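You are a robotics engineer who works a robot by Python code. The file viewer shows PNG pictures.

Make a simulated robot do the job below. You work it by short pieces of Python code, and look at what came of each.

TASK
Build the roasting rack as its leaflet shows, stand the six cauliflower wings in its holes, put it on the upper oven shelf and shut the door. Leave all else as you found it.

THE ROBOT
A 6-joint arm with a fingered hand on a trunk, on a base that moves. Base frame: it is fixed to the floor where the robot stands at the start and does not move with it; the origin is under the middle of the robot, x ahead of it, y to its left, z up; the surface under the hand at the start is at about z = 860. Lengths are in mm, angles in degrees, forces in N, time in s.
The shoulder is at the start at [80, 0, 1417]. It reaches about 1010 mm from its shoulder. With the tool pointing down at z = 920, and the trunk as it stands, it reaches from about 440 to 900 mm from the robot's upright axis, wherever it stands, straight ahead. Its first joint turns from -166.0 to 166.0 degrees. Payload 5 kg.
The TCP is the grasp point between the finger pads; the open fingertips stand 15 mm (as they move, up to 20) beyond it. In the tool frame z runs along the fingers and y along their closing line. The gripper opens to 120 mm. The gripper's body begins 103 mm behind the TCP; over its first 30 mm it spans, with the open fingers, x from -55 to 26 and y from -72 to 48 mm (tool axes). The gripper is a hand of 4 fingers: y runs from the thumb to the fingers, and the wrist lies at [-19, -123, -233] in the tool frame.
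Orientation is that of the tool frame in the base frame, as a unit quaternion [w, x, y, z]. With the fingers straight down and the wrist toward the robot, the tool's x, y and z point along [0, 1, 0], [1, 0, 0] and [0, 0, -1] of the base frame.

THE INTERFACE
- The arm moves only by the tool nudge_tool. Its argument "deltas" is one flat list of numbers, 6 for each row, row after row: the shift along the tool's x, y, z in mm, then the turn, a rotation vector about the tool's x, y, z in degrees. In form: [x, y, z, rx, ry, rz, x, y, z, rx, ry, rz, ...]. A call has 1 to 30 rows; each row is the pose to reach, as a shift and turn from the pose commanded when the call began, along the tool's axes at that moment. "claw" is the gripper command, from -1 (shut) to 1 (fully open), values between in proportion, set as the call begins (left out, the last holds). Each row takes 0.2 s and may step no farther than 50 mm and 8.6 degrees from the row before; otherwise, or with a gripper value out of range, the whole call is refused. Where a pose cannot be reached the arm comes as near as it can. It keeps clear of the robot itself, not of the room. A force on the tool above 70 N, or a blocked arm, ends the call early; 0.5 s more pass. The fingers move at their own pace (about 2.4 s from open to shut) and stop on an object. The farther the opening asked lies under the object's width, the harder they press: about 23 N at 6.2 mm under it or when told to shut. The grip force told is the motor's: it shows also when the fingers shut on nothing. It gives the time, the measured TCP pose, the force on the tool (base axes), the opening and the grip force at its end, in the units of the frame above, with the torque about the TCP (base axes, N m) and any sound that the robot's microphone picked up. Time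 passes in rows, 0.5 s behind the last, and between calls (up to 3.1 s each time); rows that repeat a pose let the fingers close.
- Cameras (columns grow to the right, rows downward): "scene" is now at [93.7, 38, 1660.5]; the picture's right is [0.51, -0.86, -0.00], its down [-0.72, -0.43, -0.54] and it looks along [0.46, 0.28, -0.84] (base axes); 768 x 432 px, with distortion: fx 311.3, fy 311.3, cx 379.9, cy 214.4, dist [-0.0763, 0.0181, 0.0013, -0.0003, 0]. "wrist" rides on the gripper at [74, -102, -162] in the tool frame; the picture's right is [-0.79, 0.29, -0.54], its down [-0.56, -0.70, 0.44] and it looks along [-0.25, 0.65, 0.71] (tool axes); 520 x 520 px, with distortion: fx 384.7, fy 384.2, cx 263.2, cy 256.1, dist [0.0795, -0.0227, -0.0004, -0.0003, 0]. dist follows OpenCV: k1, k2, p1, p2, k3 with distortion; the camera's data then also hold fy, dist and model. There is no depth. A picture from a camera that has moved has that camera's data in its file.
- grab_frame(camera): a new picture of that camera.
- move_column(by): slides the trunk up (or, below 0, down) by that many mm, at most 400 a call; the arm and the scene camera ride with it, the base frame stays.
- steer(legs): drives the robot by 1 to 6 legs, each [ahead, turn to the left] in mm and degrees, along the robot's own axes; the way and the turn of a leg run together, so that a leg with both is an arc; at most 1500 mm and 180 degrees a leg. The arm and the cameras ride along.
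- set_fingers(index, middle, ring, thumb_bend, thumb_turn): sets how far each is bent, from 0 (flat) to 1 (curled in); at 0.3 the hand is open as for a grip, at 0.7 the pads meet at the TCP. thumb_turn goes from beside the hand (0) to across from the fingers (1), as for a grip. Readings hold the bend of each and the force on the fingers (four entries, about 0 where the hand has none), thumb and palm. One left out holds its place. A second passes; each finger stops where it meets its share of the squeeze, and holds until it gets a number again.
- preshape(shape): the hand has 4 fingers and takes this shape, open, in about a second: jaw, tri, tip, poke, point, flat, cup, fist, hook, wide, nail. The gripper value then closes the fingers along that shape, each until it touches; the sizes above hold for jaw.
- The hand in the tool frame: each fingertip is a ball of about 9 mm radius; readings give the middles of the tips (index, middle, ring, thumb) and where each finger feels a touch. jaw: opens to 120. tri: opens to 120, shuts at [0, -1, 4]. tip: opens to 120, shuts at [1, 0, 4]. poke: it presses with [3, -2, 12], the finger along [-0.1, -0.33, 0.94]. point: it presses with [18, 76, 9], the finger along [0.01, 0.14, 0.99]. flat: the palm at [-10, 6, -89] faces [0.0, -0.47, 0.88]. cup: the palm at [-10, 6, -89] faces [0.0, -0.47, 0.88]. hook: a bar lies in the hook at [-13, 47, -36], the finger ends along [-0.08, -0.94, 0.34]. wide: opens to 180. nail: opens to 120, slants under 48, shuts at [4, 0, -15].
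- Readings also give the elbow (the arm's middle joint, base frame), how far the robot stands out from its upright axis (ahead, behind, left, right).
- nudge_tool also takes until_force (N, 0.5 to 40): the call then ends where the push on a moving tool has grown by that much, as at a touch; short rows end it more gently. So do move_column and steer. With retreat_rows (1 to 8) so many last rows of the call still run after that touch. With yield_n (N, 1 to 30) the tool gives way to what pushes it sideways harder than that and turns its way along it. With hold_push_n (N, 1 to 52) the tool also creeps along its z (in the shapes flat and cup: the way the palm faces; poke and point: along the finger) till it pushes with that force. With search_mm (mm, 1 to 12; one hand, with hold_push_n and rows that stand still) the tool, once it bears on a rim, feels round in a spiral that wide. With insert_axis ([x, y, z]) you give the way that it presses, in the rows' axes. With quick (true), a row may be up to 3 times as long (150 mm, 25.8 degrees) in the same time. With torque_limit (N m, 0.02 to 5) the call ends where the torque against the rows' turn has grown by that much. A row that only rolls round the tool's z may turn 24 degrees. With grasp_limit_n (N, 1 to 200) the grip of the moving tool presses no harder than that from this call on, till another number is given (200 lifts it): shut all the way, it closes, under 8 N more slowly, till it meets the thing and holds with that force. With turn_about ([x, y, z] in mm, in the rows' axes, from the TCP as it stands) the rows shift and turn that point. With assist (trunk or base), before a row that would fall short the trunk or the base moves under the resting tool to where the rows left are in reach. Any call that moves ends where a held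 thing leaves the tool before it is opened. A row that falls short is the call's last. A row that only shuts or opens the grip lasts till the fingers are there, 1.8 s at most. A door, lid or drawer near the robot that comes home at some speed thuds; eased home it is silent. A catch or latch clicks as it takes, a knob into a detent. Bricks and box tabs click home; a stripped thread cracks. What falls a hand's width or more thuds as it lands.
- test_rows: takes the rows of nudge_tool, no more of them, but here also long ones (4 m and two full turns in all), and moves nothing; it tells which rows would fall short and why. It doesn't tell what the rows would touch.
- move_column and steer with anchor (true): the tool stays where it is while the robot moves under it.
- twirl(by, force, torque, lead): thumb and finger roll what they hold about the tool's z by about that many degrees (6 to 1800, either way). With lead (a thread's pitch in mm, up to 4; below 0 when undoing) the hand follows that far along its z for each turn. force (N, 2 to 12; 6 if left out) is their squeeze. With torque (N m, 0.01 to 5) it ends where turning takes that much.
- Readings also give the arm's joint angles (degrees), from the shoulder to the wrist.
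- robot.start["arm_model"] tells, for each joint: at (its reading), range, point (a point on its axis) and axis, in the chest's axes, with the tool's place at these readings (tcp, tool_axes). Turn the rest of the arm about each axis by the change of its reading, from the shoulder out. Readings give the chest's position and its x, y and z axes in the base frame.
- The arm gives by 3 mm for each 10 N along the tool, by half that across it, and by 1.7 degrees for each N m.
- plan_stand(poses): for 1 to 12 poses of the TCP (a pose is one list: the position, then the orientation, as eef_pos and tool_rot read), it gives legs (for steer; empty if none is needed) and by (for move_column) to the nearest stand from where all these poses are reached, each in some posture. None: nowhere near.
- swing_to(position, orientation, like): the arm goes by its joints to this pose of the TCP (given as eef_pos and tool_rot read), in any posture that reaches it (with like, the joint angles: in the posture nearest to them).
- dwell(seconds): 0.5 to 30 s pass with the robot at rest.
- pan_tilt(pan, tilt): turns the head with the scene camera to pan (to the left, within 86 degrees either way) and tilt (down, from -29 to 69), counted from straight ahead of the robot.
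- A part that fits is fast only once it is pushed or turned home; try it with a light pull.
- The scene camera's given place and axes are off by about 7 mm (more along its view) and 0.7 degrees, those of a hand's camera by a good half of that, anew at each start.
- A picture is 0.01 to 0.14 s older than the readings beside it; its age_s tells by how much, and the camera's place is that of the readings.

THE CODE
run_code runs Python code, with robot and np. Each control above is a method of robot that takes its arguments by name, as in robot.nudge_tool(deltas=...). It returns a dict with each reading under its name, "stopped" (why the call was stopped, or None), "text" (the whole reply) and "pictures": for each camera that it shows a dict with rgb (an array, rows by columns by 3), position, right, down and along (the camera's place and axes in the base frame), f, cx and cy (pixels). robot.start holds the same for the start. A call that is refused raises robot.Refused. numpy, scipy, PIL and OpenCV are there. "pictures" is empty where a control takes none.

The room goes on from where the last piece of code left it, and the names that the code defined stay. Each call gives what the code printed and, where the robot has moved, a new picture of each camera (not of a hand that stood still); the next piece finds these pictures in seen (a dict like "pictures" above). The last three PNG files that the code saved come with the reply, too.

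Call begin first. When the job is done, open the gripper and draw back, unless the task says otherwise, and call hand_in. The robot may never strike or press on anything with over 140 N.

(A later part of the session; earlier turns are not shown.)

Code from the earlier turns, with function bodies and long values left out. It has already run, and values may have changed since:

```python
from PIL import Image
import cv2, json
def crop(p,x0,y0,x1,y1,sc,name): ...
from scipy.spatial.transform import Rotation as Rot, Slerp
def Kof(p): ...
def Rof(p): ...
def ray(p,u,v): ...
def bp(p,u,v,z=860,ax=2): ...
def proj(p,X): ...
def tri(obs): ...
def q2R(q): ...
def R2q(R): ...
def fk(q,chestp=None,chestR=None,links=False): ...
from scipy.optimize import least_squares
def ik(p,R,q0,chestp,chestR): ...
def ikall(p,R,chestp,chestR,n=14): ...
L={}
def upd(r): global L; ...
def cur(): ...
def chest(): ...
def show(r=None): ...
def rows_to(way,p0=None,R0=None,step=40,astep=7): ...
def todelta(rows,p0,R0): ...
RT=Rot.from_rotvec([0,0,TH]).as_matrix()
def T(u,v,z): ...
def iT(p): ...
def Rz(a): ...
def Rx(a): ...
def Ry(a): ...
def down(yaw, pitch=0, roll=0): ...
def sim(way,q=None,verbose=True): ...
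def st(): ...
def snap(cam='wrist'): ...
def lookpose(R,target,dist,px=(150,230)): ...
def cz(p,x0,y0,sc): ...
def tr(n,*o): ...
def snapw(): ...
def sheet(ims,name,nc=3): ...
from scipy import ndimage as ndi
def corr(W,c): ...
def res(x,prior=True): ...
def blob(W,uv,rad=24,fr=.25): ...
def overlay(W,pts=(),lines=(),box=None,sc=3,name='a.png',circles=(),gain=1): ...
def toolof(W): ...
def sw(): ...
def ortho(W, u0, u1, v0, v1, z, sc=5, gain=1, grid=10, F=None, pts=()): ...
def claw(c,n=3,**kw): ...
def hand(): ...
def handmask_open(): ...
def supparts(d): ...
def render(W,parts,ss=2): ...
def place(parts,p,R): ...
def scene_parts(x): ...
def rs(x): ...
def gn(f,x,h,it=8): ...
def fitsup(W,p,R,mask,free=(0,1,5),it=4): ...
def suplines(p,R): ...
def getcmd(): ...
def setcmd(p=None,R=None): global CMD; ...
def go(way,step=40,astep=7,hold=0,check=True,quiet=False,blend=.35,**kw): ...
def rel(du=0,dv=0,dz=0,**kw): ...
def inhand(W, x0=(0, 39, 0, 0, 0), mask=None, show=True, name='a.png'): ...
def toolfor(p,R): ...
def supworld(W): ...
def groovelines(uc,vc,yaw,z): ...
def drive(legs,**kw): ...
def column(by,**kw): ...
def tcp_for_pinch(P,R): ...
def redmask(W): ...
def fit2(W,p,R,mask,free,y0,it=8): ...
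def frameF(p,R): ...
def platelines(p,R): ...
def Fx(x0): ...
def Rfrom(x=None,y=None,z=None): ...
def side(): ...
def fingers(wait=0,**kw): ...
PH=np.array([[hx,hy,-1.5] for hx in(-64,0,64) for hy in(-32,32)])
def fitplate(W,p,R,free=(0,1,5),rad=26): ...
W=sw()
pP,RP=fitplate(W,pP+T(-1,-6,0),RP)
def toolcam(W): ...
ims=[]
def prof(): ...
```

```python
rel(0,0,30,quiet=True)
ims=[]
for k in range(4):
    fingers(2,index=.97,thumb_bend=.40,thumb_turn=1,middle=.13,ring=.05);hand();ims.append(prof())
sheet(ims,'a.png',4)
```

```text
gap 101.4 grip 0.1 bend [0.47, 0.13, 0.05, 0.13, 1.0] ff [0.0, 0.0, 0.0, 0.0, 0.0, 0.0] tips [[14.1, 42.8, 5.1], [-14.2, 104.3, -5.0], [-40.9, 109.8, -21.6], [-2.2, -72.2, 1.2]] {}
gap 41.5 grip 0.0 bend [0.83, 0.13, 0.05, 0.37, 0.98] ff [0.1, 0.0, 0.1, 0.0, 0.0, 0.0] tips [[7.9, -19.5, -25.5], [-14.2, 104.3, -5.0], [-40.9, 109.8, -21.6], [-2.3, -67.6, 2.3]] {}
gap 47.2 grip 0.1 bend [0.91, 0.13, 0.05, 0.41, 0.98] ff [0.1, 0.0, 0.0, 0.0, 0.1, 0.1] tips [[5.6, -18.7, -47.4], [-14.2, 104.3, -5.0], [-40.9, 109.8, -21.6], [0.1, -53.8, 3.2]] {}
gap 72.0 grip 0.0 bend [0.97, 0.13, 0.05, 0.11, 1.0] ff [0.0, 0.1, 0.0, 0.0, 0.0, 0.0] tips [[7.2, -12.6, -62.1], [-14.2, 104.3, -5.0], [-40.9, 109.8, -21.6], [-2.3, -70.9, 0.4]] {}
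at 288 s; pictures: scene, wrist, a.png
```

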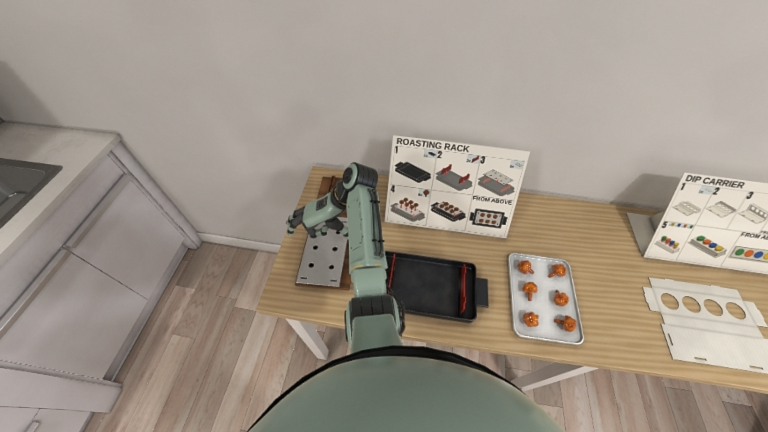

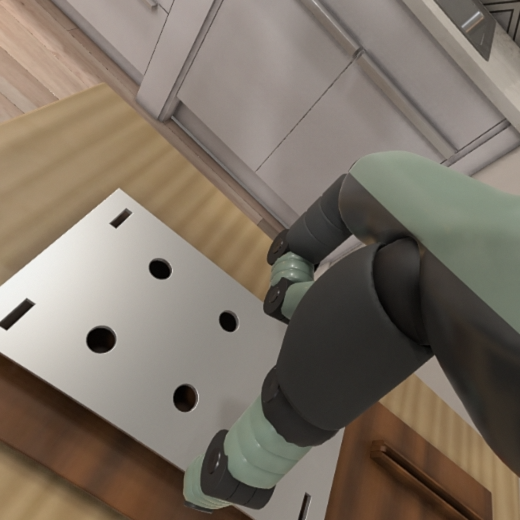

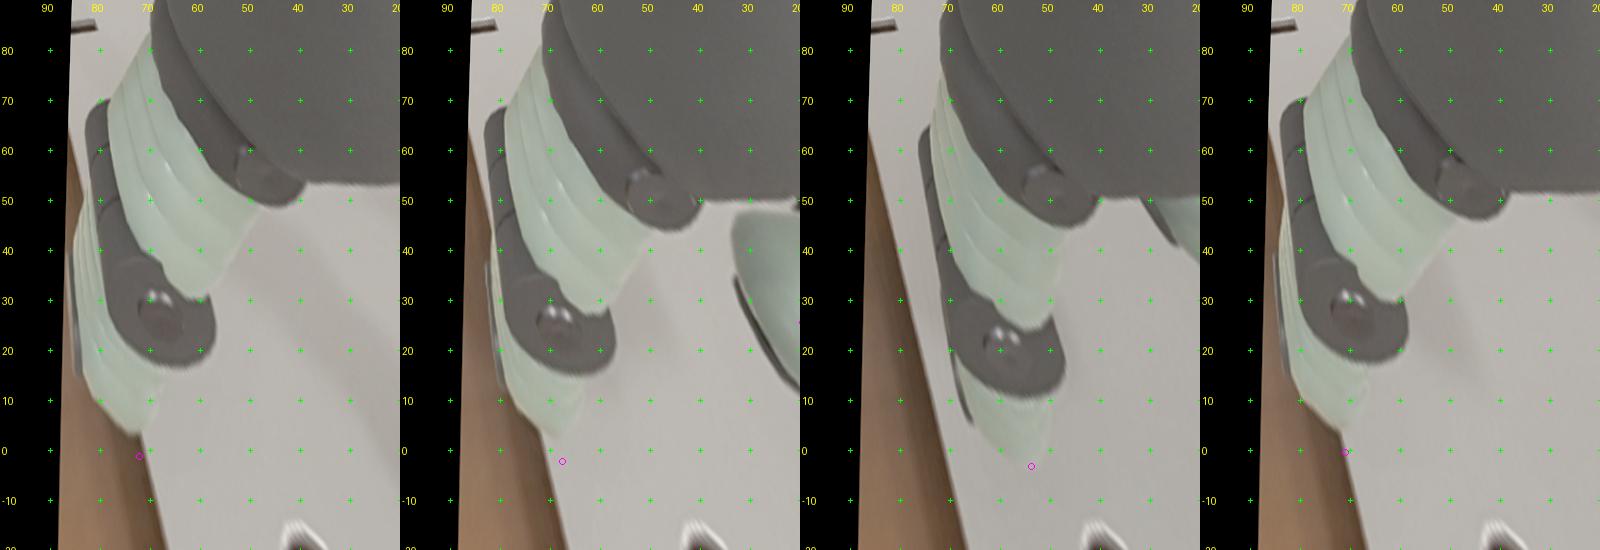

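```python
ims=[]
fingers(0,thumb_bend=.40,thumb_turn=.97);hand()
for k in range(4):
    upd(robot.dwell(seconds=2));hand();ims.append(prof())
fingers(0,middle=.17);hand()
for k in range(2):
    upd(robot.dwell(seconds=2));hand();ims.append(prof())
fingers(0,middle=.13);hand()
for k in range(2):
    upd(robot.dwell(seconds=2));hand();ims.append(prof())
sheet(ims,'a.png',4)
```

```text
gap 73.4 grip 0.0 bend [0.97, 0.13, 0.05, 0.12, 0.98] ff [0.1, 0.1, 0.1, 0.0, 0.1, 0.0] tips [[7.2, -12.6, -62.1], [-14.2, 104.3, -5.0], [-40.9, 109.8, -21.6], [2.8, -74.3, 0.4]] {}
gap 74.0 grip 0.1 bend [0.97, 0.13, 0.05, 0.15, 0.98] ff [0.1, 0.0, 0.0, 0.0, 0.0, 0.0] tips [[7.2, -12.6, -62.1], [-14.2, 104.3, -5.0], [-40.9, 109.8, -21.6], [3.2, -74.3, 0.9]] {}
gap 74.1 grip 0.2 bend [0.97, 0.13, 0.05, 0.16, 0.98] ff [0.0, 0.0, 0.1, 0.0, 0.0, 0.1] tips [[7.2, -12.6, -62.1], [-14.2, 104.3, -5.0], [-40.9, 109.8, -21.6], [3.2, -74.3, 0.9]] {}
gap 73.4 grip 0.1 bend [0.97, 0.13, 0.05, 0.14, 0.99] ff [0.0, 0.0, 0.0, 0.0, 0.0, 0.0] tips [[7.2, -12.6, -62.1], [-14.2, 104.3, -5.0], [-40.9, 109.8, -21.6], [3.2, -74.3, 0.9]] {}
gap 73.2 grip 0.0 bend [0.97, 0.13, 0.05, 0.13, 0.98] ff [0.0, 0.1, 0.0, 0.0, 0.1, 0.0] tips [[7.2, -12.6, -62.1], [-14.2, 104.3, -5.0], [-40.9, 109.8, -21.6], [3.1, -73.6, 1.1]] {}
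gap 73.1 grip 0.1 bend [0.97, 0.17, 0.05, 0.14, 0.97] ff [0.0, 0.1, 0.0, 0.1, 0.0, 0.0] tips [[7.2, -12.6, -62.1], [-14.0, 96.0, -1.1], [-40.9, 109.8, -21.6], [3.1, -73.6, 1.1]] {}
gap 73.6 grip 0.0 bend [0.97, 0.17, 0.05, 0.15, 0.97] ff [0.0, 0.1, 0.1, 0.1, 0.0, 0.0] tips [[7.2, -12.6, -62.1], [-14.0, 96.0, -1.1], [-40.9, 109.8, -21.6], [3.4, -74.1, 1.3]] {}
gap 73.6 grip 0.0 bend [0.97, 0.17, 0.05, 0.15, 0.97] ff [0.0, 0.0, 0.0, 0.0, 0.0, 0.0] tips [[7.2, -12.6, -62.1], [-14.0, 96.0, -1.1], [-40.9, 109.8, -21.6], [3.4, -74.1, 1.3]] {}
gap 74.0 grip 0.0 bend [0.97, 0.13, 0.05, 0.14, 0.98] ff [0.0, 0.0, 0.0, 0.0, 0.0, 0.0] tips [[7.2, -12.6, -62.1], [-13.3, 104.1, -4.8], [-40.9, 109.8, -21.6], [3.4, -74.1, 1.3]] {}
gap 74.0 grip 0.1 bend [0.97, 0.13, 0.05, 0.14, 0.98] ff [0.0, 0.0, 0.0, 0.1, 0.0, 0.0] tips [[7.2, -12.6, -62.1], [-13.3, 104.1, -4.8], [-40.9, 109.8, -21.6], [3.4, -74.1, 1.3]] {}
gap 74.0 grip 0.1 bend [0.97, 0.13, 0.05, 0.14, 0.98] ff [0.0, 0.1, 0.0, 0.1, 0.0, 0.0] tips [[7.2, -12.6, -62.1], [-13.3, 104.1, -4.8], [-40.9, 109.8, -21.6], [3.4, -74.1, 1.3]] {}
at 308 s; pictures: scene, wrist, a.png
```

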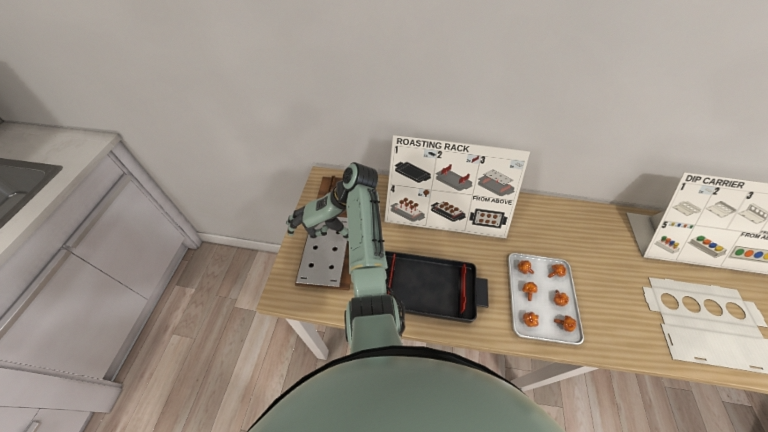

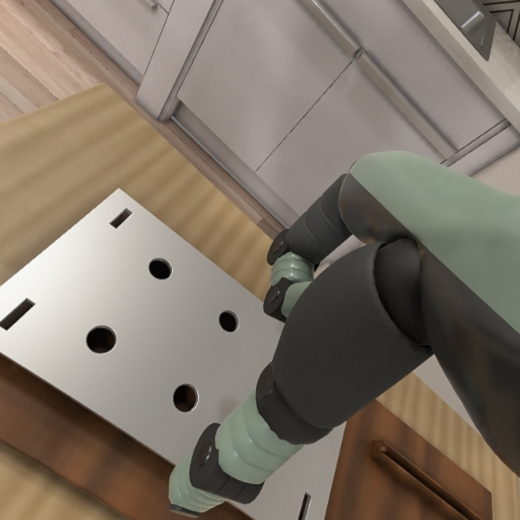

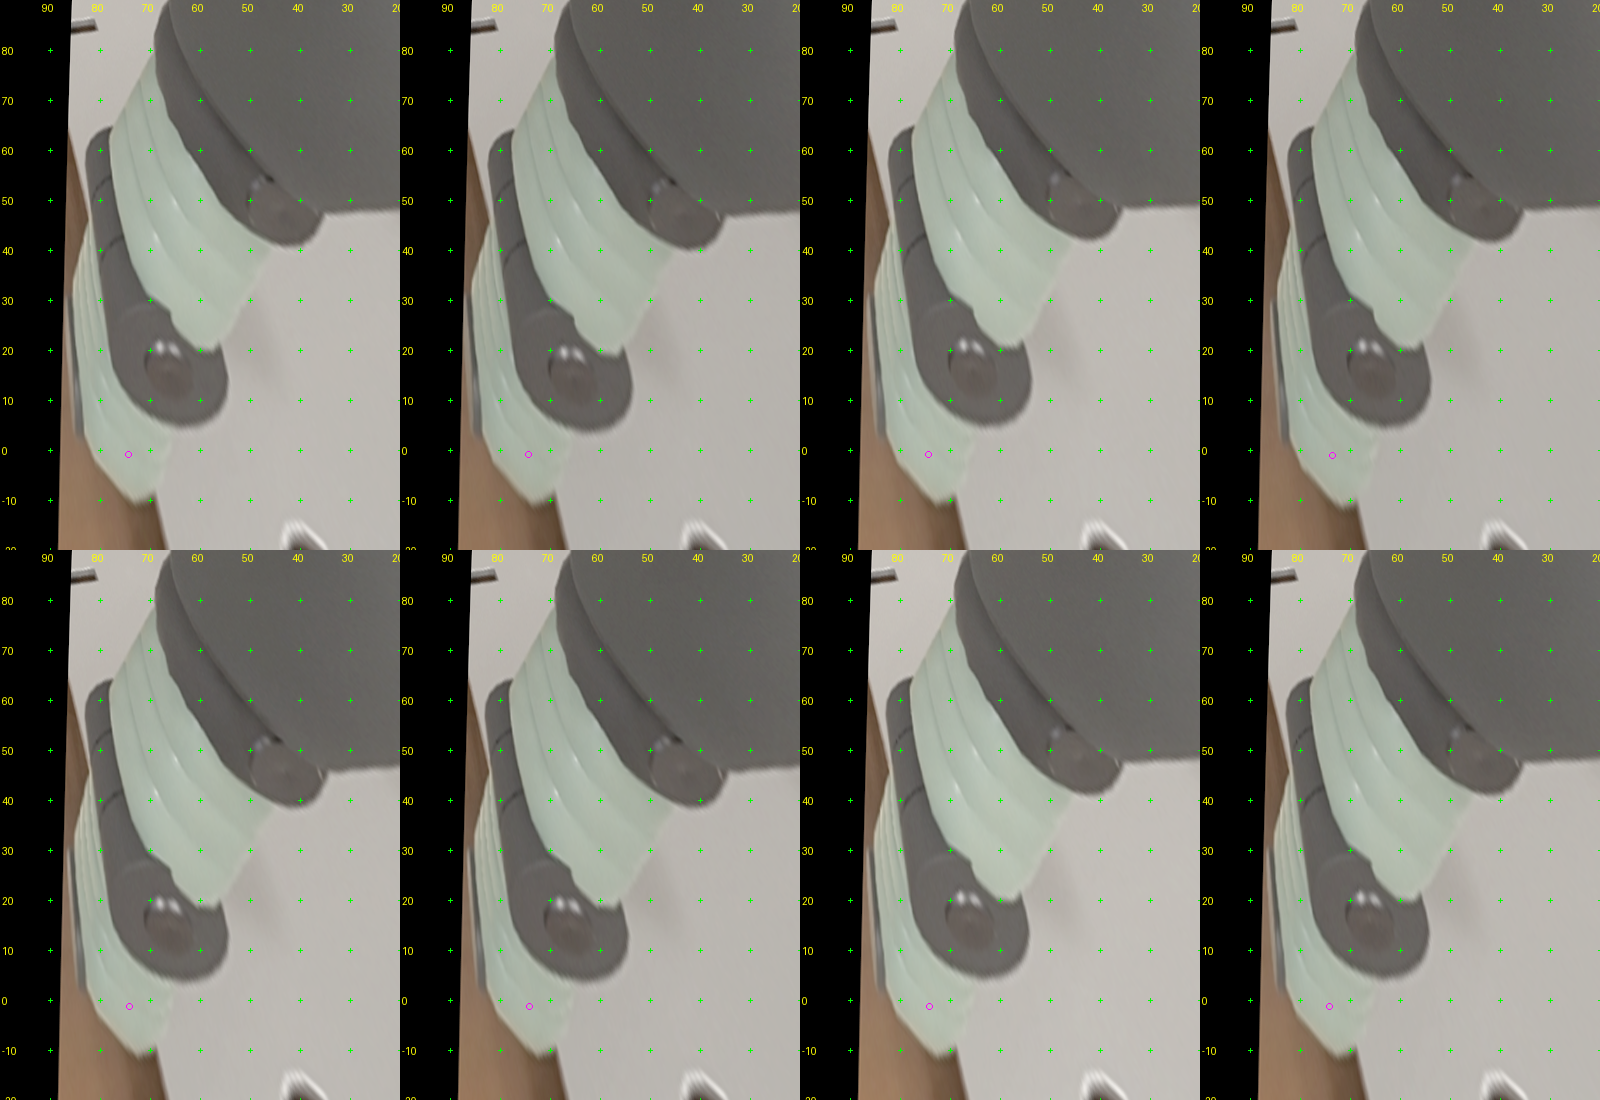

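```python
upd(robot.preshape(shape='jaw'));claw(.42,8);claw(.42,8);hand()
ims=[prof()]
fingers(2,index=.97,middle=.13,ring=.05);hand();ims.append(prof())
for k in range(2):
    fingers(2,index=.97,middle=.13,ring=.05);hand();ims.append(prof())
sheet(ims,'a.png',4)
```

```text
gap 86.1 grip 0.1 bend [0.41, 0.42, 0.41, 0.41, 0.99] ff [0.0, 0.0, 0.0, 0.1, 0.0, 0.0] tips [[7.9, 52.2, 4.4], [-13.3, 52.0, 5.0], [-35.4, 51.5, 0.7], [0.0, -53.0, 3.5]] {}
gap 29.9 grip 0.1 bend [0.79, 0.13, 0.09, 0.42, 0.98] ff [0.0, 0.0, 0.0, 0.1, 0.1, 0.0] tips [[6.9, -12.6, -14.5], [-13.6, 104.0, -4.9], [-40.0, 103.9, -18.0], [0.0, -53.0, 3.5]] {}
gap 37.6 grip 0.1 bend [0.87, 0.13, 0.06, 0.41, 0.98] ff [0.0, 0.1, 0.0, 0.0, 0.0, 0.1] tips [[5.3, -20.1, -37.0], [-12.9, 104.7, -5.7], [-40.2, 109.3, -21.1], [0.0, -53.0, 3.5]] {}
gap 55.8 grip 0.1 bend [0.94, 0.13, 0.06, 0.37, 0.98] ff [0.0, 0.0, 0.0, 0.0, 0.0, 0.0] tips [[5.8, -16.6, -55.8], [-12.9, 104.7, -5.7], [-40.2, 109.3, -21.1], [0.0, -53.0, 3.5]] {}
at 323 s; pictures: scene, wrist, a.png
```

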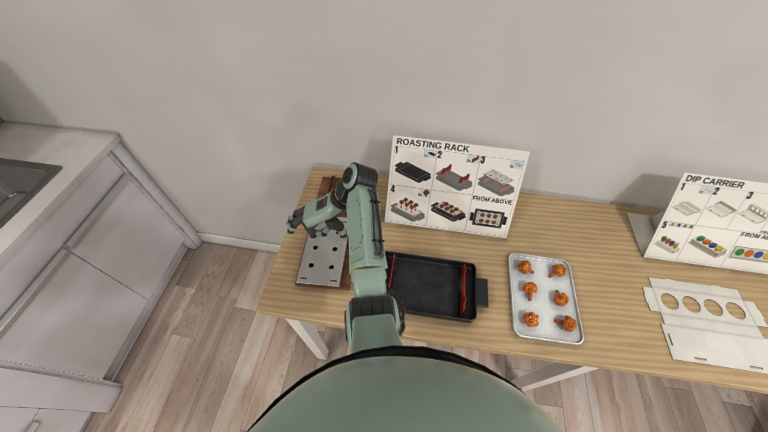

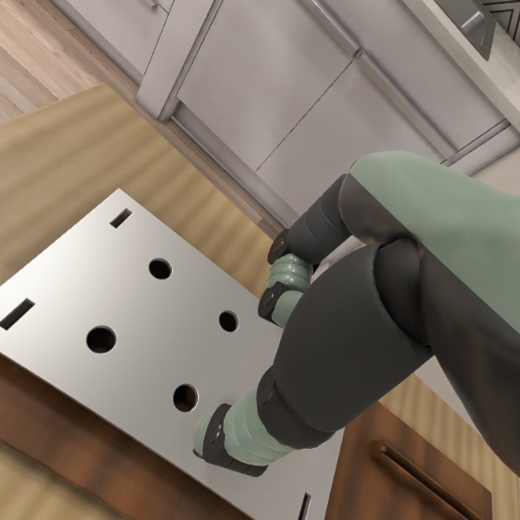

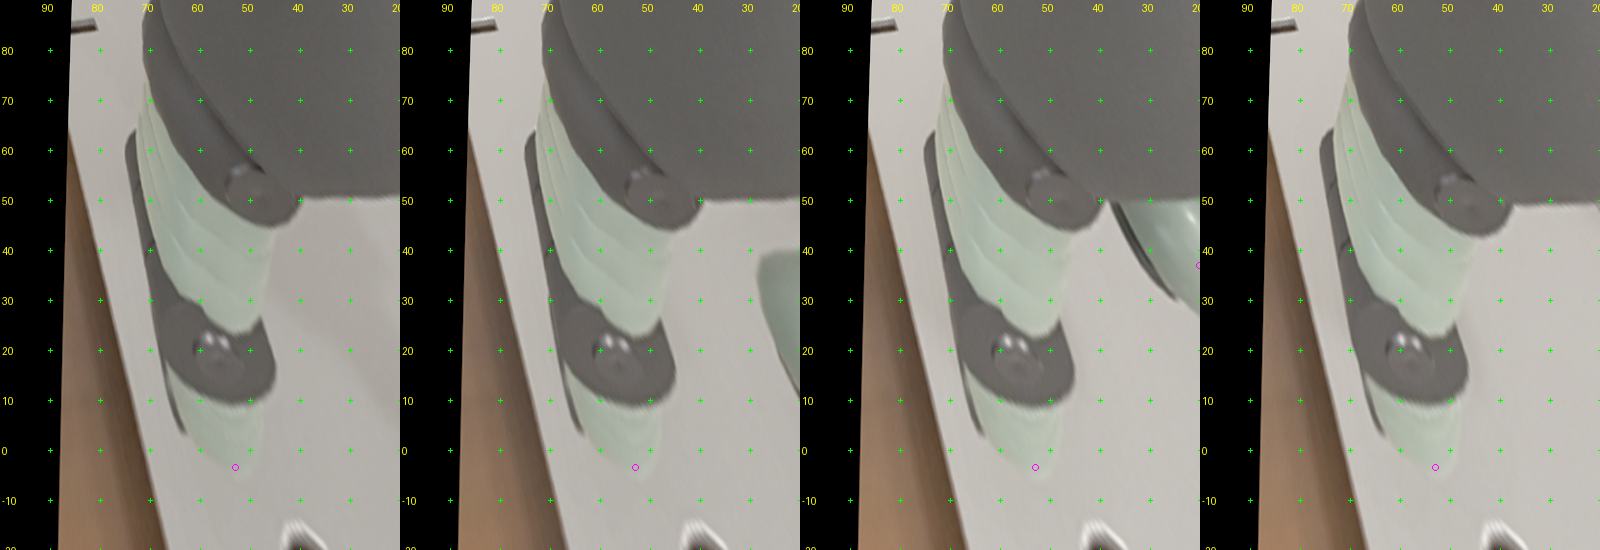

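```python
def fitplate(W,p,R,free=(0,1,5),rad=26,drop=True):
    ob=[]
    for h in PH:
        uv=proj(W,p+R@h)[0];c=blob(W,uv,rad=rad,fr=.3)
        if c is not None: ob.append((h,c))
    def pose(y):
        x=np.zeros(6);x[list(free)]=y;return p+R@x[:3],R@Rot.from_rotvec(np.radians(x[3:])).as_matrix()
    def f(y):
        pp,RR=pose(y);return np.concatenate([proj(W,pp+RR@h)[0]-c for h,c in ob])
    while True:
        o=least_squares(f,np.zeros(len(free)));e=np.linalg.norm(o.fun.reshape(-1,2),axis=1)
        if e.max()>1.5 and len(ob)>3: ob.pop(int(e.argmax()))
        else: break
    pp,RR=pose(o.x)
    print('plate',len(ob),iT(pp),Rot.from_matrix(RT.T@RR).as_euler('xyz',degrees=True),'rms',np.sqrt(np.mean(o.fun**2)).round(2));return pp,RR
W=sw();pP,RP=fitplate(W,pP,RP)
yawP=Rot.from_matrix(RT.T@RP).as_euler('xyz',degrees=True)[2]
Rg=down(yawP+95.4,-3.5)
def tcp_thumb(pP,RP,Rg,clear): 
    ball=pP+RP@np.array([0,-66-8.3-clear,0]);ball[2]=879.8
    return ball-Rg@np.array([0,-53,3.5])
pg=tcp_thumb(pP,RP,Rg,3);print(iT(pg),iT(pg+Rg@np.array(L['fingertips'][1])))
go([(pg+[0,0,30],Rg)],hold=1,quiet=True)
go([(pg,Rg)],step=5,until_force=4);hand()
go([(pg+RP@np.array([0,14,0]),Rg)],step=3,until_force=6);hand()
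W=sw();pP,RP=fitplate(W,pP+RP@np.array([0,11,0]),RP)
```

```text
plate 4 [576.1 636.4 886. ] [0.  0.  3.1] rms 0.16
[572.5 611.8 880.1] [569.8 717.4 879.4]
t 325.9 uvz [571.5 611.6 881.7] y [-0.147, 0.987, -0.067] z [0.011, -0.066, -0.998] F [-0.1  0.1 -0.2] T [-0.06, -0.0, 0.0] gap 63.8 grip 0.5 q [-13.0, 26.0, 0.0, 62.0, 33.0, -86.0, -87.0] stop stopped in row 6: the force on the tool changed by as much as was asked; the commanded pose now lies on the row's line, as far along as the tool got {'touch': [None, None, None, [5.4, -59.4, 15.5]], 'stopped in row 6': "the force on the tool changed by as much as was asked; the commanded pose now lies on the row's line, as far along as the tool got"}
gap 63.8 grip 0.5 bend [0.97, 0.13, 0.06, 0.33, 0.99] ff [0.0, 0.0, 0.0, 0.1, 0.6, 0.1] tips [[6.8, -11.0, -62.1], [-12.9, 104.7, -5.7], [-40.2, 109.3, -21.1], [0.0, -53.0, 3.5]] {'touch': [None, None, None, [5.4, -59.4, 15.5]]}
t 327.3 uvz [572.6 625.5 879.8] y [-0.147, 0.987, -0.061] z [0.011, -0.06, -0.998] F [ 0.1 -2.1  2.8] T [-0.17, -0.03, -0.03] gap 64.9 grip 1.9 q [-14.0, 27.0, 0.0, 61.0, 33.0, -85.0, -86.0] stop None {'touch': [None, None, None, [4.6, -58.9, 10.0]]}
gap 64.9 grip 1.9 bend [0.97, 0.13, 0.06, 0.34, 0.99] ff [0.0, 0.0, 0.0, 0.1, 3.8, 0.0] tips [[6.8, -11.0, -62.1], [-12.9, 104.7, -5.7], [-40.2, 109.3, -21.1], [-0.2, -55.9, 2.9]] {'touch': [None, None, None, [4.6, -58.9, 10.0]]}
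plate 3 [576.9 645.4 886. ] [0.  0.  3.8] rms 0.24
at 327 s; pictures: scene, wrist
```

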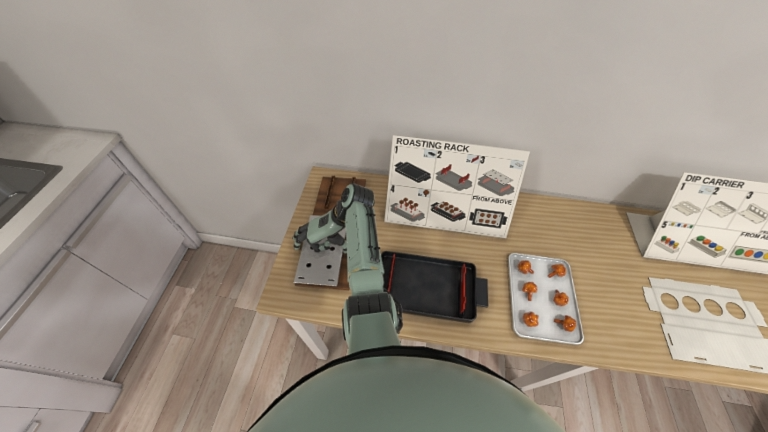

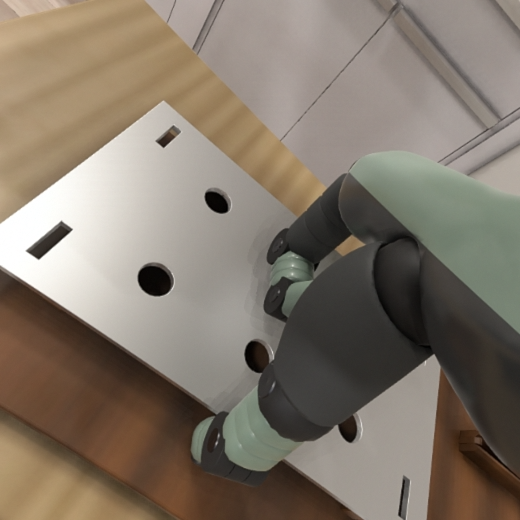

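```python
rel(0,0,2.5,hold=1);hand()
fingers(1,middle=.24);hand();st()
upd(robot.dwell(seconds=1));hand();st()
Image.fromarray(prof()).save('a.png')
```

```text
t 328.0 uvz [571.9 626.9 882.5] y [-0.147, 0.988, -0.057] z [0.009, -0.056, -0.998] F [ 0.4 -1.2 -0.3] T [0.04, -0.02, 0.02] gap 63.8 grip 0.5 q [-14.0, 27.0, 0.0, 61.0, 34.0, -85.0, -86.0] stop None {'touch': [None, None, None, [-0.8, -44.4, 0.0]]}
gap 63.8 grip 0.5 bend [0.97, 0.13, 0.06, 0.33, 0.99] ff [0.0, 0.1, 0.1, 0.0, 0.9, 0.0] tips [[6.8, -11.0, -62.1], [-12.9, 104.7, -5.7], [-40.2, 109.3, -21.1], [-0.4, -53.8, 3.0]] {'touch': [None, None, None, [-0.8, -44.4, 0.0]]}
gap 64.9 grip 2.6 bend [0.97, 0.19, 0.06, 0.39, 0.98] ff [0.0, 3.2, 0.0, 0.1, 2.1, 0.0] tips [[6.8, -11.0, -62.1], [-15.0, 92.2, 2.3], [-40.2, 109.3, -21.1], [0.1, -55.5, 3.9]] {'touch': [None, [-14.2, 83.5, -9.5], None, [-1.4, -46.6, -0.8]]}
t 330.3 uvz [572.7 626.7 880.6] y [-0.149, 0.987, -0.055] z [0.009, -0.054, -0.999] F [-0.3  1.   1.4] T [0.0, -0.05, -0.01] gap 64.9 grip 2.6 q [-14.0, 27.0, 0.0, 61.0, 34.0, -85.0, -86.0] stop None {'touch': [None, [-14.2, 83.5, -9.5], None, [-1.4, -46.6, -0.8]]}
gap 64.9 grip 2.6 bend [0.97, 0.19, 0.06, 0.39, 0.98] ff [0.1, 3.1, 0.0, 0.1, 2.2, 0.1] tips [[6.8, -11.0, -62.1], [-15.0, 92.2, 2.3], [-40.2, 109.3, -21.1], [0.1, -55.5, 3.9]] {'touch': [None, [-13.1, 83.4, -9.9], None, [-1.3, -46.7, -1.4]]}
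t 331.3 uvz [572.7 626.7 880.6] y [-0.149, 0.987, -0.055] z [0.009, -0.054, -0.999] F [-0.1  0.8  1.4] T [-0.02, 0.0, 0.01] gap 64.9 grip 2.6 q [-14.0, 27.0, 0.0, 61.0, 34.0, -85.0, -86.0] stop None {'touch': [None, [-13.1, 83.4, -9.9], None, [-1.3, -46.7, -1.4]]}
at 331 s; pictures: scene, wrist, a.png
```

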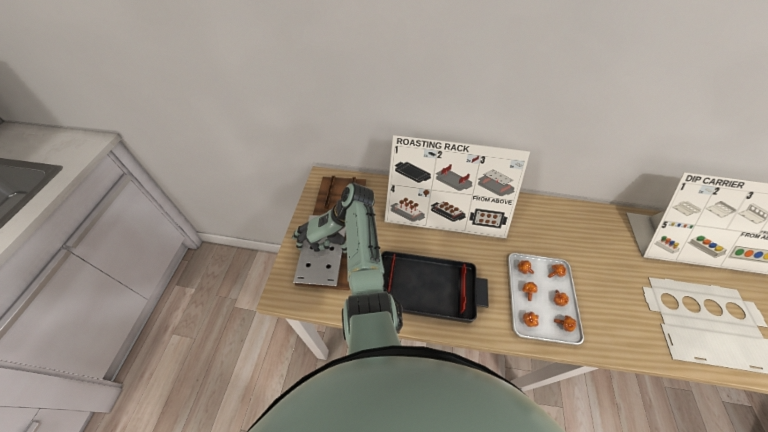

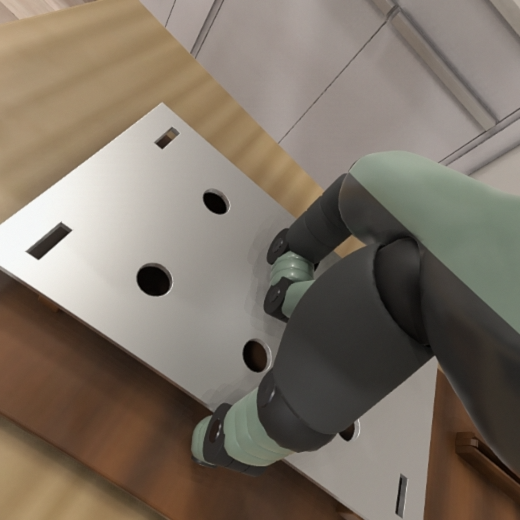

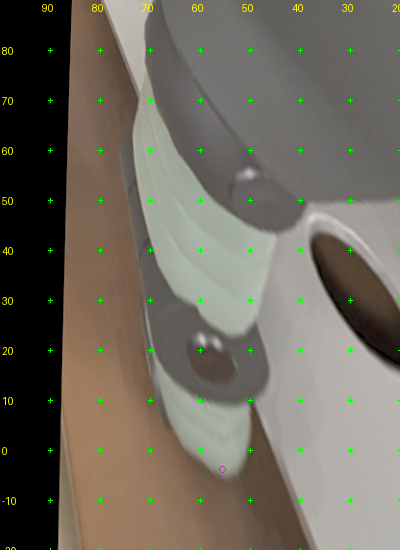

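```python
rel(0,0,0,grasp_limit_n=200,quiet=True);hand()
fingers(1,middle=.30);hand();st()
upd(robot.dwell(seconds=1));hand()
Image.fromarray(prof()).save('a.png')
```

```text
gap 64.9 grip 2.4 bend [0.97, 0.19, 0.05, 0.39, 0.98] ff [0.1, 3.1, 0.0, 0.0, 2.2, 0.0] tips [[6.8, -11.0, -62.1], [-15.0, 92.2, 2.3], [-40.7, 109.5, -21.9], [0.1, -55.5, 3.9]] {'touch': [None, [-13.9, 83.7, -9.5], None, [-1.0, -47.7, -0.9]]}
gap 65.9 grip 5.5 bend [0.97, 0.2, 0.05, 0.38, 0.98] ff [0.0, 6.5, 0.1, 0.1, 4.1, 0.1] tips [[6.8, -11.0, -62.1], [-15.5, 88.7, 1.5], [-41.4, 109.6, -20.7], [-0.3, -56.3, 3.9]] {'touch': [None, [-14.8, 82.5, -5.8], None, [-0.2, -49.4, -1.0]]}
t 333.4 uvz [572.6 627.  880.8] y [-0.147, 0.988, -0.055] z [0.009, -0.054, -0.999] F [0.2 1.9 2. ] T [0.04, -0.03, 0.02] gap 65.9 grip 5.5 q [-14.0, 27.0, 0.0, 61.0, 34.0, -85.0, -86.0] stop None {'touch': [None, [-14.8, 82.5, -5.8], None, [-0.2, -49.4, -1.0]]}
gap 65.9 grip 5.3 bend [0.97, 0.2, 0.05, 0.38, 0.98] ff [0.1, 6.4, 0.0, 0.1, 4.3, 0.1] tips [[6.8, -11.0, -62.1], [-15.5, 88.7, 1.5], [-41.4, 109.6, -20.7], [-0.3, -56.3, 3.9]] {'touch': [None, [-14.6, 82.4, -5.8], None, [-0.2, -48.1, -0.9]]}
at 334 s; pictures: scene, wrist, a.png
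```

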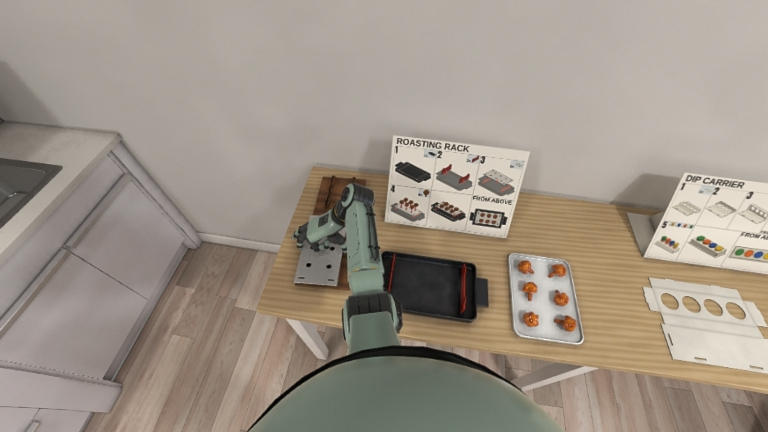

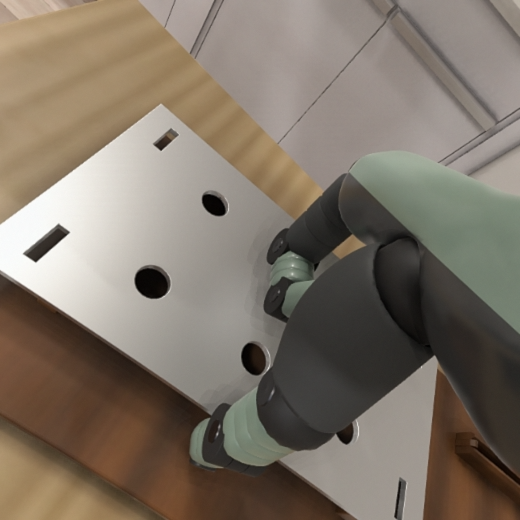

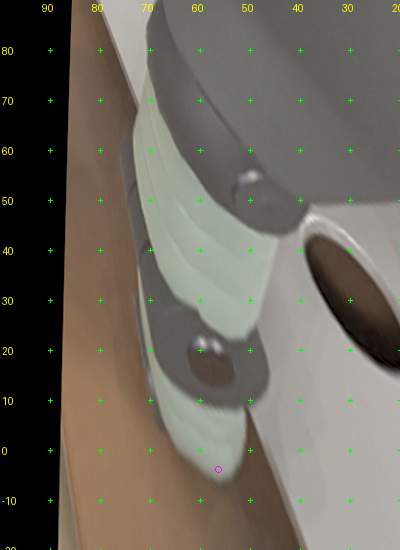

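```python
rel(0,0,0,grasp_limit_n=14,quiet=True)
fingers(0,thumb_bend=.52);hand();st()
for k in range(2):
    upd(robot.dwell(seconds=1));hand()
st()
Image.fromarray(prof()).save('a.png')
```

```text
gap 65.2 grip 7.3 bend [0.97, 0.2, 0.05, 0.38, 0.98] ff [0.0, 7.1, 0.1, 0.1, 6.8, 0.0] tips [[6.8, -11.0, -62.1], [-14.3, 90.0, 1.7], [-41.4, 109.6, -20.7], [0.7, -54.7, 3.6]] {'touch': [None, [-14.3, 82.6, -6.8], None, [0.6, -48.7, -1.9]]}
t 335.6 uvz [572.5 626.1 881.2] y [-0.149, 0.987, -0.057] z [0.009, -0.056, -0.998] F [0.5 1.  1.6] T [-0.0, -0.02, 0.05] gap 65.2 grip 7.3 q [-14.0, 27.0, 0.0, 61.0, 34.0, -85.0, -86.0] stop None {'touch': [None, [-14.3, 82.6, -6.8], None, [0.6, -48.7, -1.9]]}
gap 65.2 grip 7.2 bend [0.97, 0.2, 0.05, 0.38, 0.98] ff [0.1, 6.8, 0.0, 0.0, 7.0, 0.1] tips [[6.8, -11.0, -62.1], [-14.3, 90.0, 1.7], [-41.4, 109.6, -20.7], [0.7, -54.7, 3.6]] {'touch': [None, [-14.1, 83.0, -7.0], None, [-0.4, -48.7, -1.5]]}
gap 65.2 grip 6.9 bend [0.97, 0.2, 0.05, 0.38, 0.98] ff [0.1, 6.9, 0.1, 0.0, 7.0, 0.0] tips [[6.8, -11.0, -62.1], [-14.3, 90.0, 1.7], [-41.4, 109.6, -20.7], [0.7, -54.7, 3.6]] {'touch': [None, [-13.8, 81.8, -6.9], None, [-0.6, -48.1, -1.2]]}
t 337.6 uvz [572.4 626.1 881.2] y [-0.149, 0.987, -0.057] z [0.009, -0.056, -0.998] F [ 1.1 -0.5  1.4] T [0.01, -0.04, 0.03] gap 65.2 grip 6.9 q [-14.0, 27.0, 0.0, 61.0, 34.0, -85.0, -86.0] stop None {'touch': [None, [-13.8, 81.8, -6.9], None, [-0.6, -48.1, -1.2]]}
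at 338 s; pictures: scene, wrist, a.png
```

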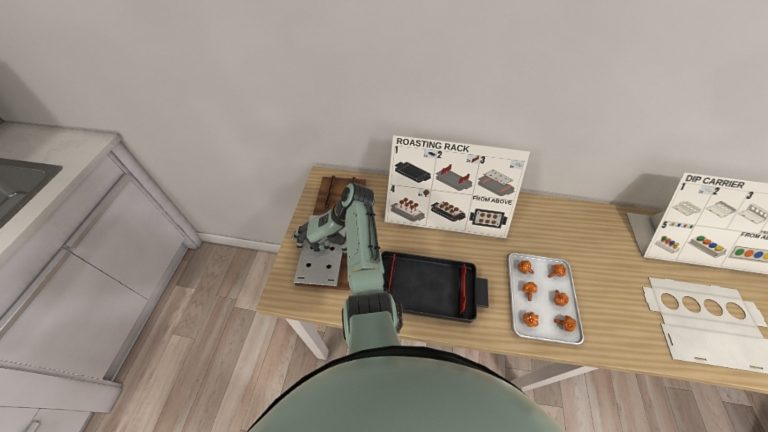

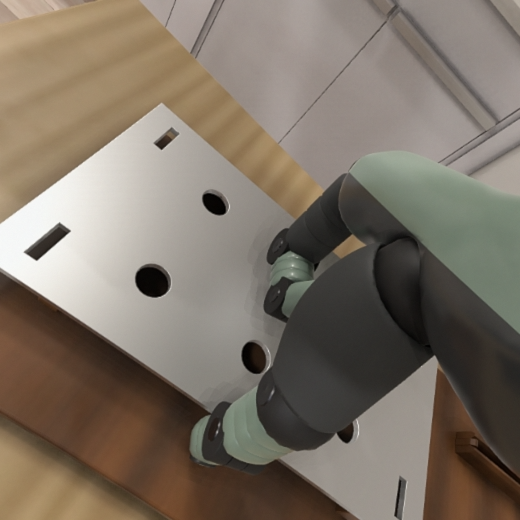

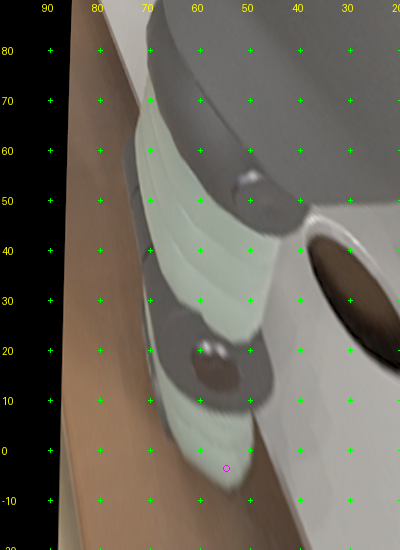

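```python
rel(0,0,0,grasp_limit_n=200,quiet=True)
fingers(1,thumb_bend=.52);hand()
rel(0,0,7,step=1.5,hold=1);hand()
for k in range(2):
    upd(robot.dwell(seconds=2));hand()
st()
W=sw();p1,R1=fitplate(W,pP+[0,0,6],RP,free=(0,1,2,3,4,5))
```

```text
gap 63.6 grip 9.1 bend [0.97, 0.2, 0.05, 0.43, 0.98] ff [0.1, 8.8, 0.1, 0.0, 9.2, 0.1] tips [[6.8, -11.0, -62.1], [-14.2, 91.7, 2.0], [-41.4, 109.6, -20.7], [2.2, -53.7, 3.1]] {'touch': [None, [-14.4, 84.5, -8.7], None, [0.8, -46.9, -0.1]]}
t 341.4 uvz [572.4 625.8 888.1] y [-0.147, 0.987, -0.059] z [0.011, -0.058, -0.998] F [-1.3  0.4 -3. ] T [-0.07, 0.02, -0.02] gap 63.6 grip 9.5 q [-14.0, 27.0, 0.0, 63.0, 34.0, -86.0, -85.0] stop None {'touch': [None, [-13.8, 83.1, -8.2], None, [2.1, -47.3, 0.2]]}
gap 63.6 grip 9.5 bend [0.97, 0.2, 0.05, 0.43, 0.98] ff [0.0, 9.2, 0.0, 0.1, 9.3, 0.0] tips [[6.8, -11.0, -62.1], [-14.2, 91.7, 2.0], [-41.4, 109.6, -20.7], [2.2, -53.7, 3.1]] {'touch': [None, [-13.8, 83.1, -8.2], None, [2.1, -47.3, 0.2]]}
gap 63.6 grip 8.9 bend [0.97, 0.2, 0.05, 0.43, 0.98] ff [0.0, 9.1, 0.0, 0.0, 9.3, 0.0] tips [[6.8, -11.0, -62.1], [-14.2, 91.7, 2.0], [-41.4, 109.6, -20.7], [2.2, -53.7, 3.1]] {'touch': [None, [-14.0, 84.2, -7.8], None, [2.4, -46.9, 0.1]]}
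gap 63.6 grip 9.6 bend [0.97, 0.2, 0.05, 0.43, 0.98] ff [0.1, 9.2, 0.0, 0.1, 9.2, 0.0] tips [[6.8, -11.0, -62.1], [-14.2, 91.7, 2.0], [-41.4, 109.6, -20.7], [2.2, -53.7, 3.1]] {'touch': [None, [-14.3, 84.9, -7.6], None, [2.2, -46.7, 0.8]]}
t 345.4 uvz [572.4 625.8 888. ] y [-0.149, 0.987, -0.059] z [0.009, -0.058, -0.998] F [ 0.2  0.  -3.4] T [-0.05, 0.01, 0.03] gap 63.6 grip 9.6 q [-14.0, 27.0, 0.0, 63.0, 34.0, -86.0, -85.0] stop None {'touch': [None, [-14.3, 84.9, -7.6], None, [2.2, -46.7, 0.8]]}
plate 3 [574.9 645.8 891.5] [-0.6 -2.   3. ] rms 0.0
at 345 s; pictures: scene, wrist
```

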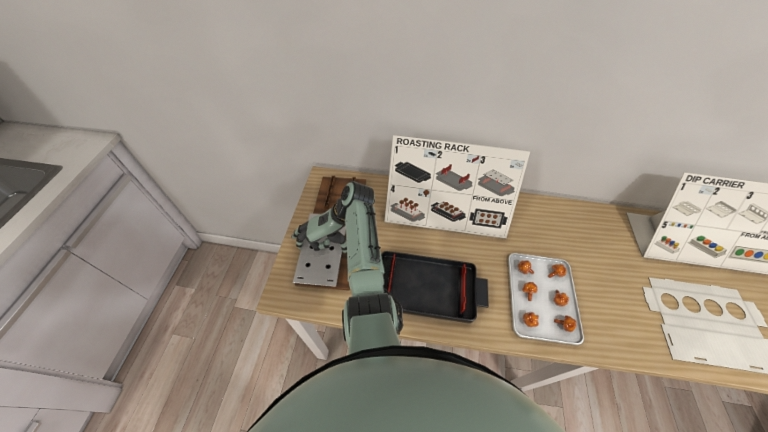

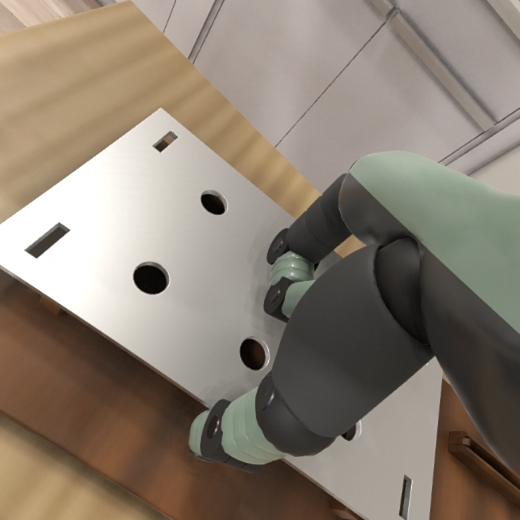

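```python
def plate_samples():
    S=[] # point, tangent, outward normal (away from material)
    def poly(pts,sign,n):
        for a,b in zip(pts,pts[1:]+pts[:1]):
            a=np.array(a+(0,),float);b=np.array(b+(0,),float);t=(b-a)/np.linalg.norm(b-a);nn=np.array([t[1],-t[0],0])*sign
            k=max(1,int(np.linalg.norm(b-a)/n))
            for i in range(k): S.append((a+(b-a)*(i+.5)/k,t,nn))
    poly([(-125,-66),(125,-66),(125,66),(-125,66)],1,8)
    for sx in(-108,108):
        for sy in(-46,46): poly([(sx-2.75,sy-9.75),(sx+2.75,sy-9.75),(sx+2.75,sy+9.75),(sx-2.75,sy+9.75)],-1,4.5)
    for hx in(-64,0,64):
        for hy in(-32,32):
            for a in np.linspace(0,2*np.pi,16,endpoint=False):
                d=np.array([np.cos(a),np.sin(a),0]);S.append((np.array([hx,hy,0])+8.6*d,np.array([-d[1],d[0],0]),-d))
    return [np.array(x) for x in zip(*S)]
PS=plate_samples()
def edgefit(W,p,R,mask=None,free=range(6),rng=(7,4,2.5),show=None,thr=6):
    g=cv2.GaussianBlur(W['rgb'].astype(np.float32).mean(2),(0,0),.6);free=list(free)
    for rr in rng:
        P,Tn,N=PS;cam=R.T@(W['position']-p)
        ok=((cam-P)*N).sum(1)<-8   # wall hidden: the top edge is the contour
        Q=P[ok];uv=proj(W,p+Q@R.T);t=proj(W,p+(Q+Tn[ok]*.5)@R.T)-uv;t/=np.linalg.norm(t,axis=1)[:,None];n=np.c_[t[:,1],-t[:,0]]
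        ins=(uv>8).all(1)&(uv<511).all(1)
        if mask is not None: ins&=~(mask[np.clip(uv[:,1],0,519).astype(int),np.clip(uv[:,0],0,519).astype(int)]>0)
        Q,uv,n=Q[ins],uv[ins],n[ins];ss=np.arange(-rr,rr+.01,.25)
        xy=(uv[:,None]+ss[None,:,None]*n[:,None]).astype(np.float32);v=cv2.remap(g,xy[...,0],xy[...,1],cv2.INTER_CUBIC)
        gr=np.abs(ndi.gaussian_filter1d(v,2,axis=1,order=1,mode='nearest'))*4;k=gr.argmax(1);good=(gr.max(1)>thr)&(k>0)&(k<len(ss)-1)
        Q,n,tg=Q[good],n[good],(uv+ss[k][:,None]*n)[good]
        def pose(y):
            x=np.zeros(6);x[free]=y;return p+R@x[:3],R@Rot.from_rotvec(np.radians(x[3:])).as_matrix()
        def f(y):
            pp,RR=pose(y);return ((proj(W,pp+Q@RR.T)-tg)*n).sum(1)
        o=least_squares(f,np.zeros(len(free)),loss='soft_l1',f_scale=.4);p,R=pose(o.x)
    print('plate',len(Q),iT(p),Rot.from_matrix(RT.T@R).as_euler('xyz',degrees=True).round(2).tolist(),'mad',np.median(np.abs(o.fun)).round(2),'in tool',W['tR'].T@(p-W['tp']))
    if show: overlay(W,lines=platelines(p,R),sc=2,name=show)
    return p,R
MP=np.zeros((520,520),np.uint8)
cv2.fillPoly(MP,[np.array([(520,190),(400,146),(355,148),(285,212),(260,240),(258,315),(275,330),(268,365),(235,398),(205,405),(183,435),(188,462),(245,478),(290,462),(335,450),(345,415),(432,358),(520,500)])],1)
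p1,R1=edgefit(W,p1,R1,MP);pin,Rin=W['tR'].T@(p1-W['tp']),W['tR'].T@R1
rel(0,0,20,step=3,hold=1);hand()
W=sw();p1,R1=edgefit(W,W['tp']+W['tR']@pin,W['tR']@Rin,MP,show='a.png');pin,Rin=W['tR'].T@(p1-W['tp']),W['tR'].T@R1
```

```text
plate 74 [574.9 646.3 891.9] [-0.6, -2.28, 3.08] mad 0.03 in tool [-5.4 20.3 -5.4]
t 347.3 uvz [572.8 626.1 908.6] y [-0.147, 0.987, -0.059] z [0.013, -0.058, -0.998] F [-0.  -0.9 -3.4] T [-0.05, 0.01, -0.04] gap 63.6 grip 9.2 q [-14.0, 27.0, 0.0, 66.0, 33.0, -89.0, -83.0] stop None {'touch': [None, [-13.8, 83.7, -8.4], None, [2.0, -46.8, -0.5]]}
gap 63.6 grip 9.2 bend [0.97, 0.2, 0.05, 0.43, 0.98] ff [0.0, 9.1, 0.0, 0.0, 9.3, 0.1] tips [[6.8, -11.0, -62.1], [-14.2, 91.7, 2.0], [-41.4, 109.6, -20.7], [2.2, -53.7, 3.1]] {'touch': [None, [-13.8, 83.7, -8.4], None, [2.0, -46.8, -0.5]]}
plate 74 [575.9 647.9 912.5] [-0.55, -2.4, 3.1] mad 0.04 in tool [-5.4 20.2 -5.3]
at 347 s; pictures: scene, wrist, a.png
```

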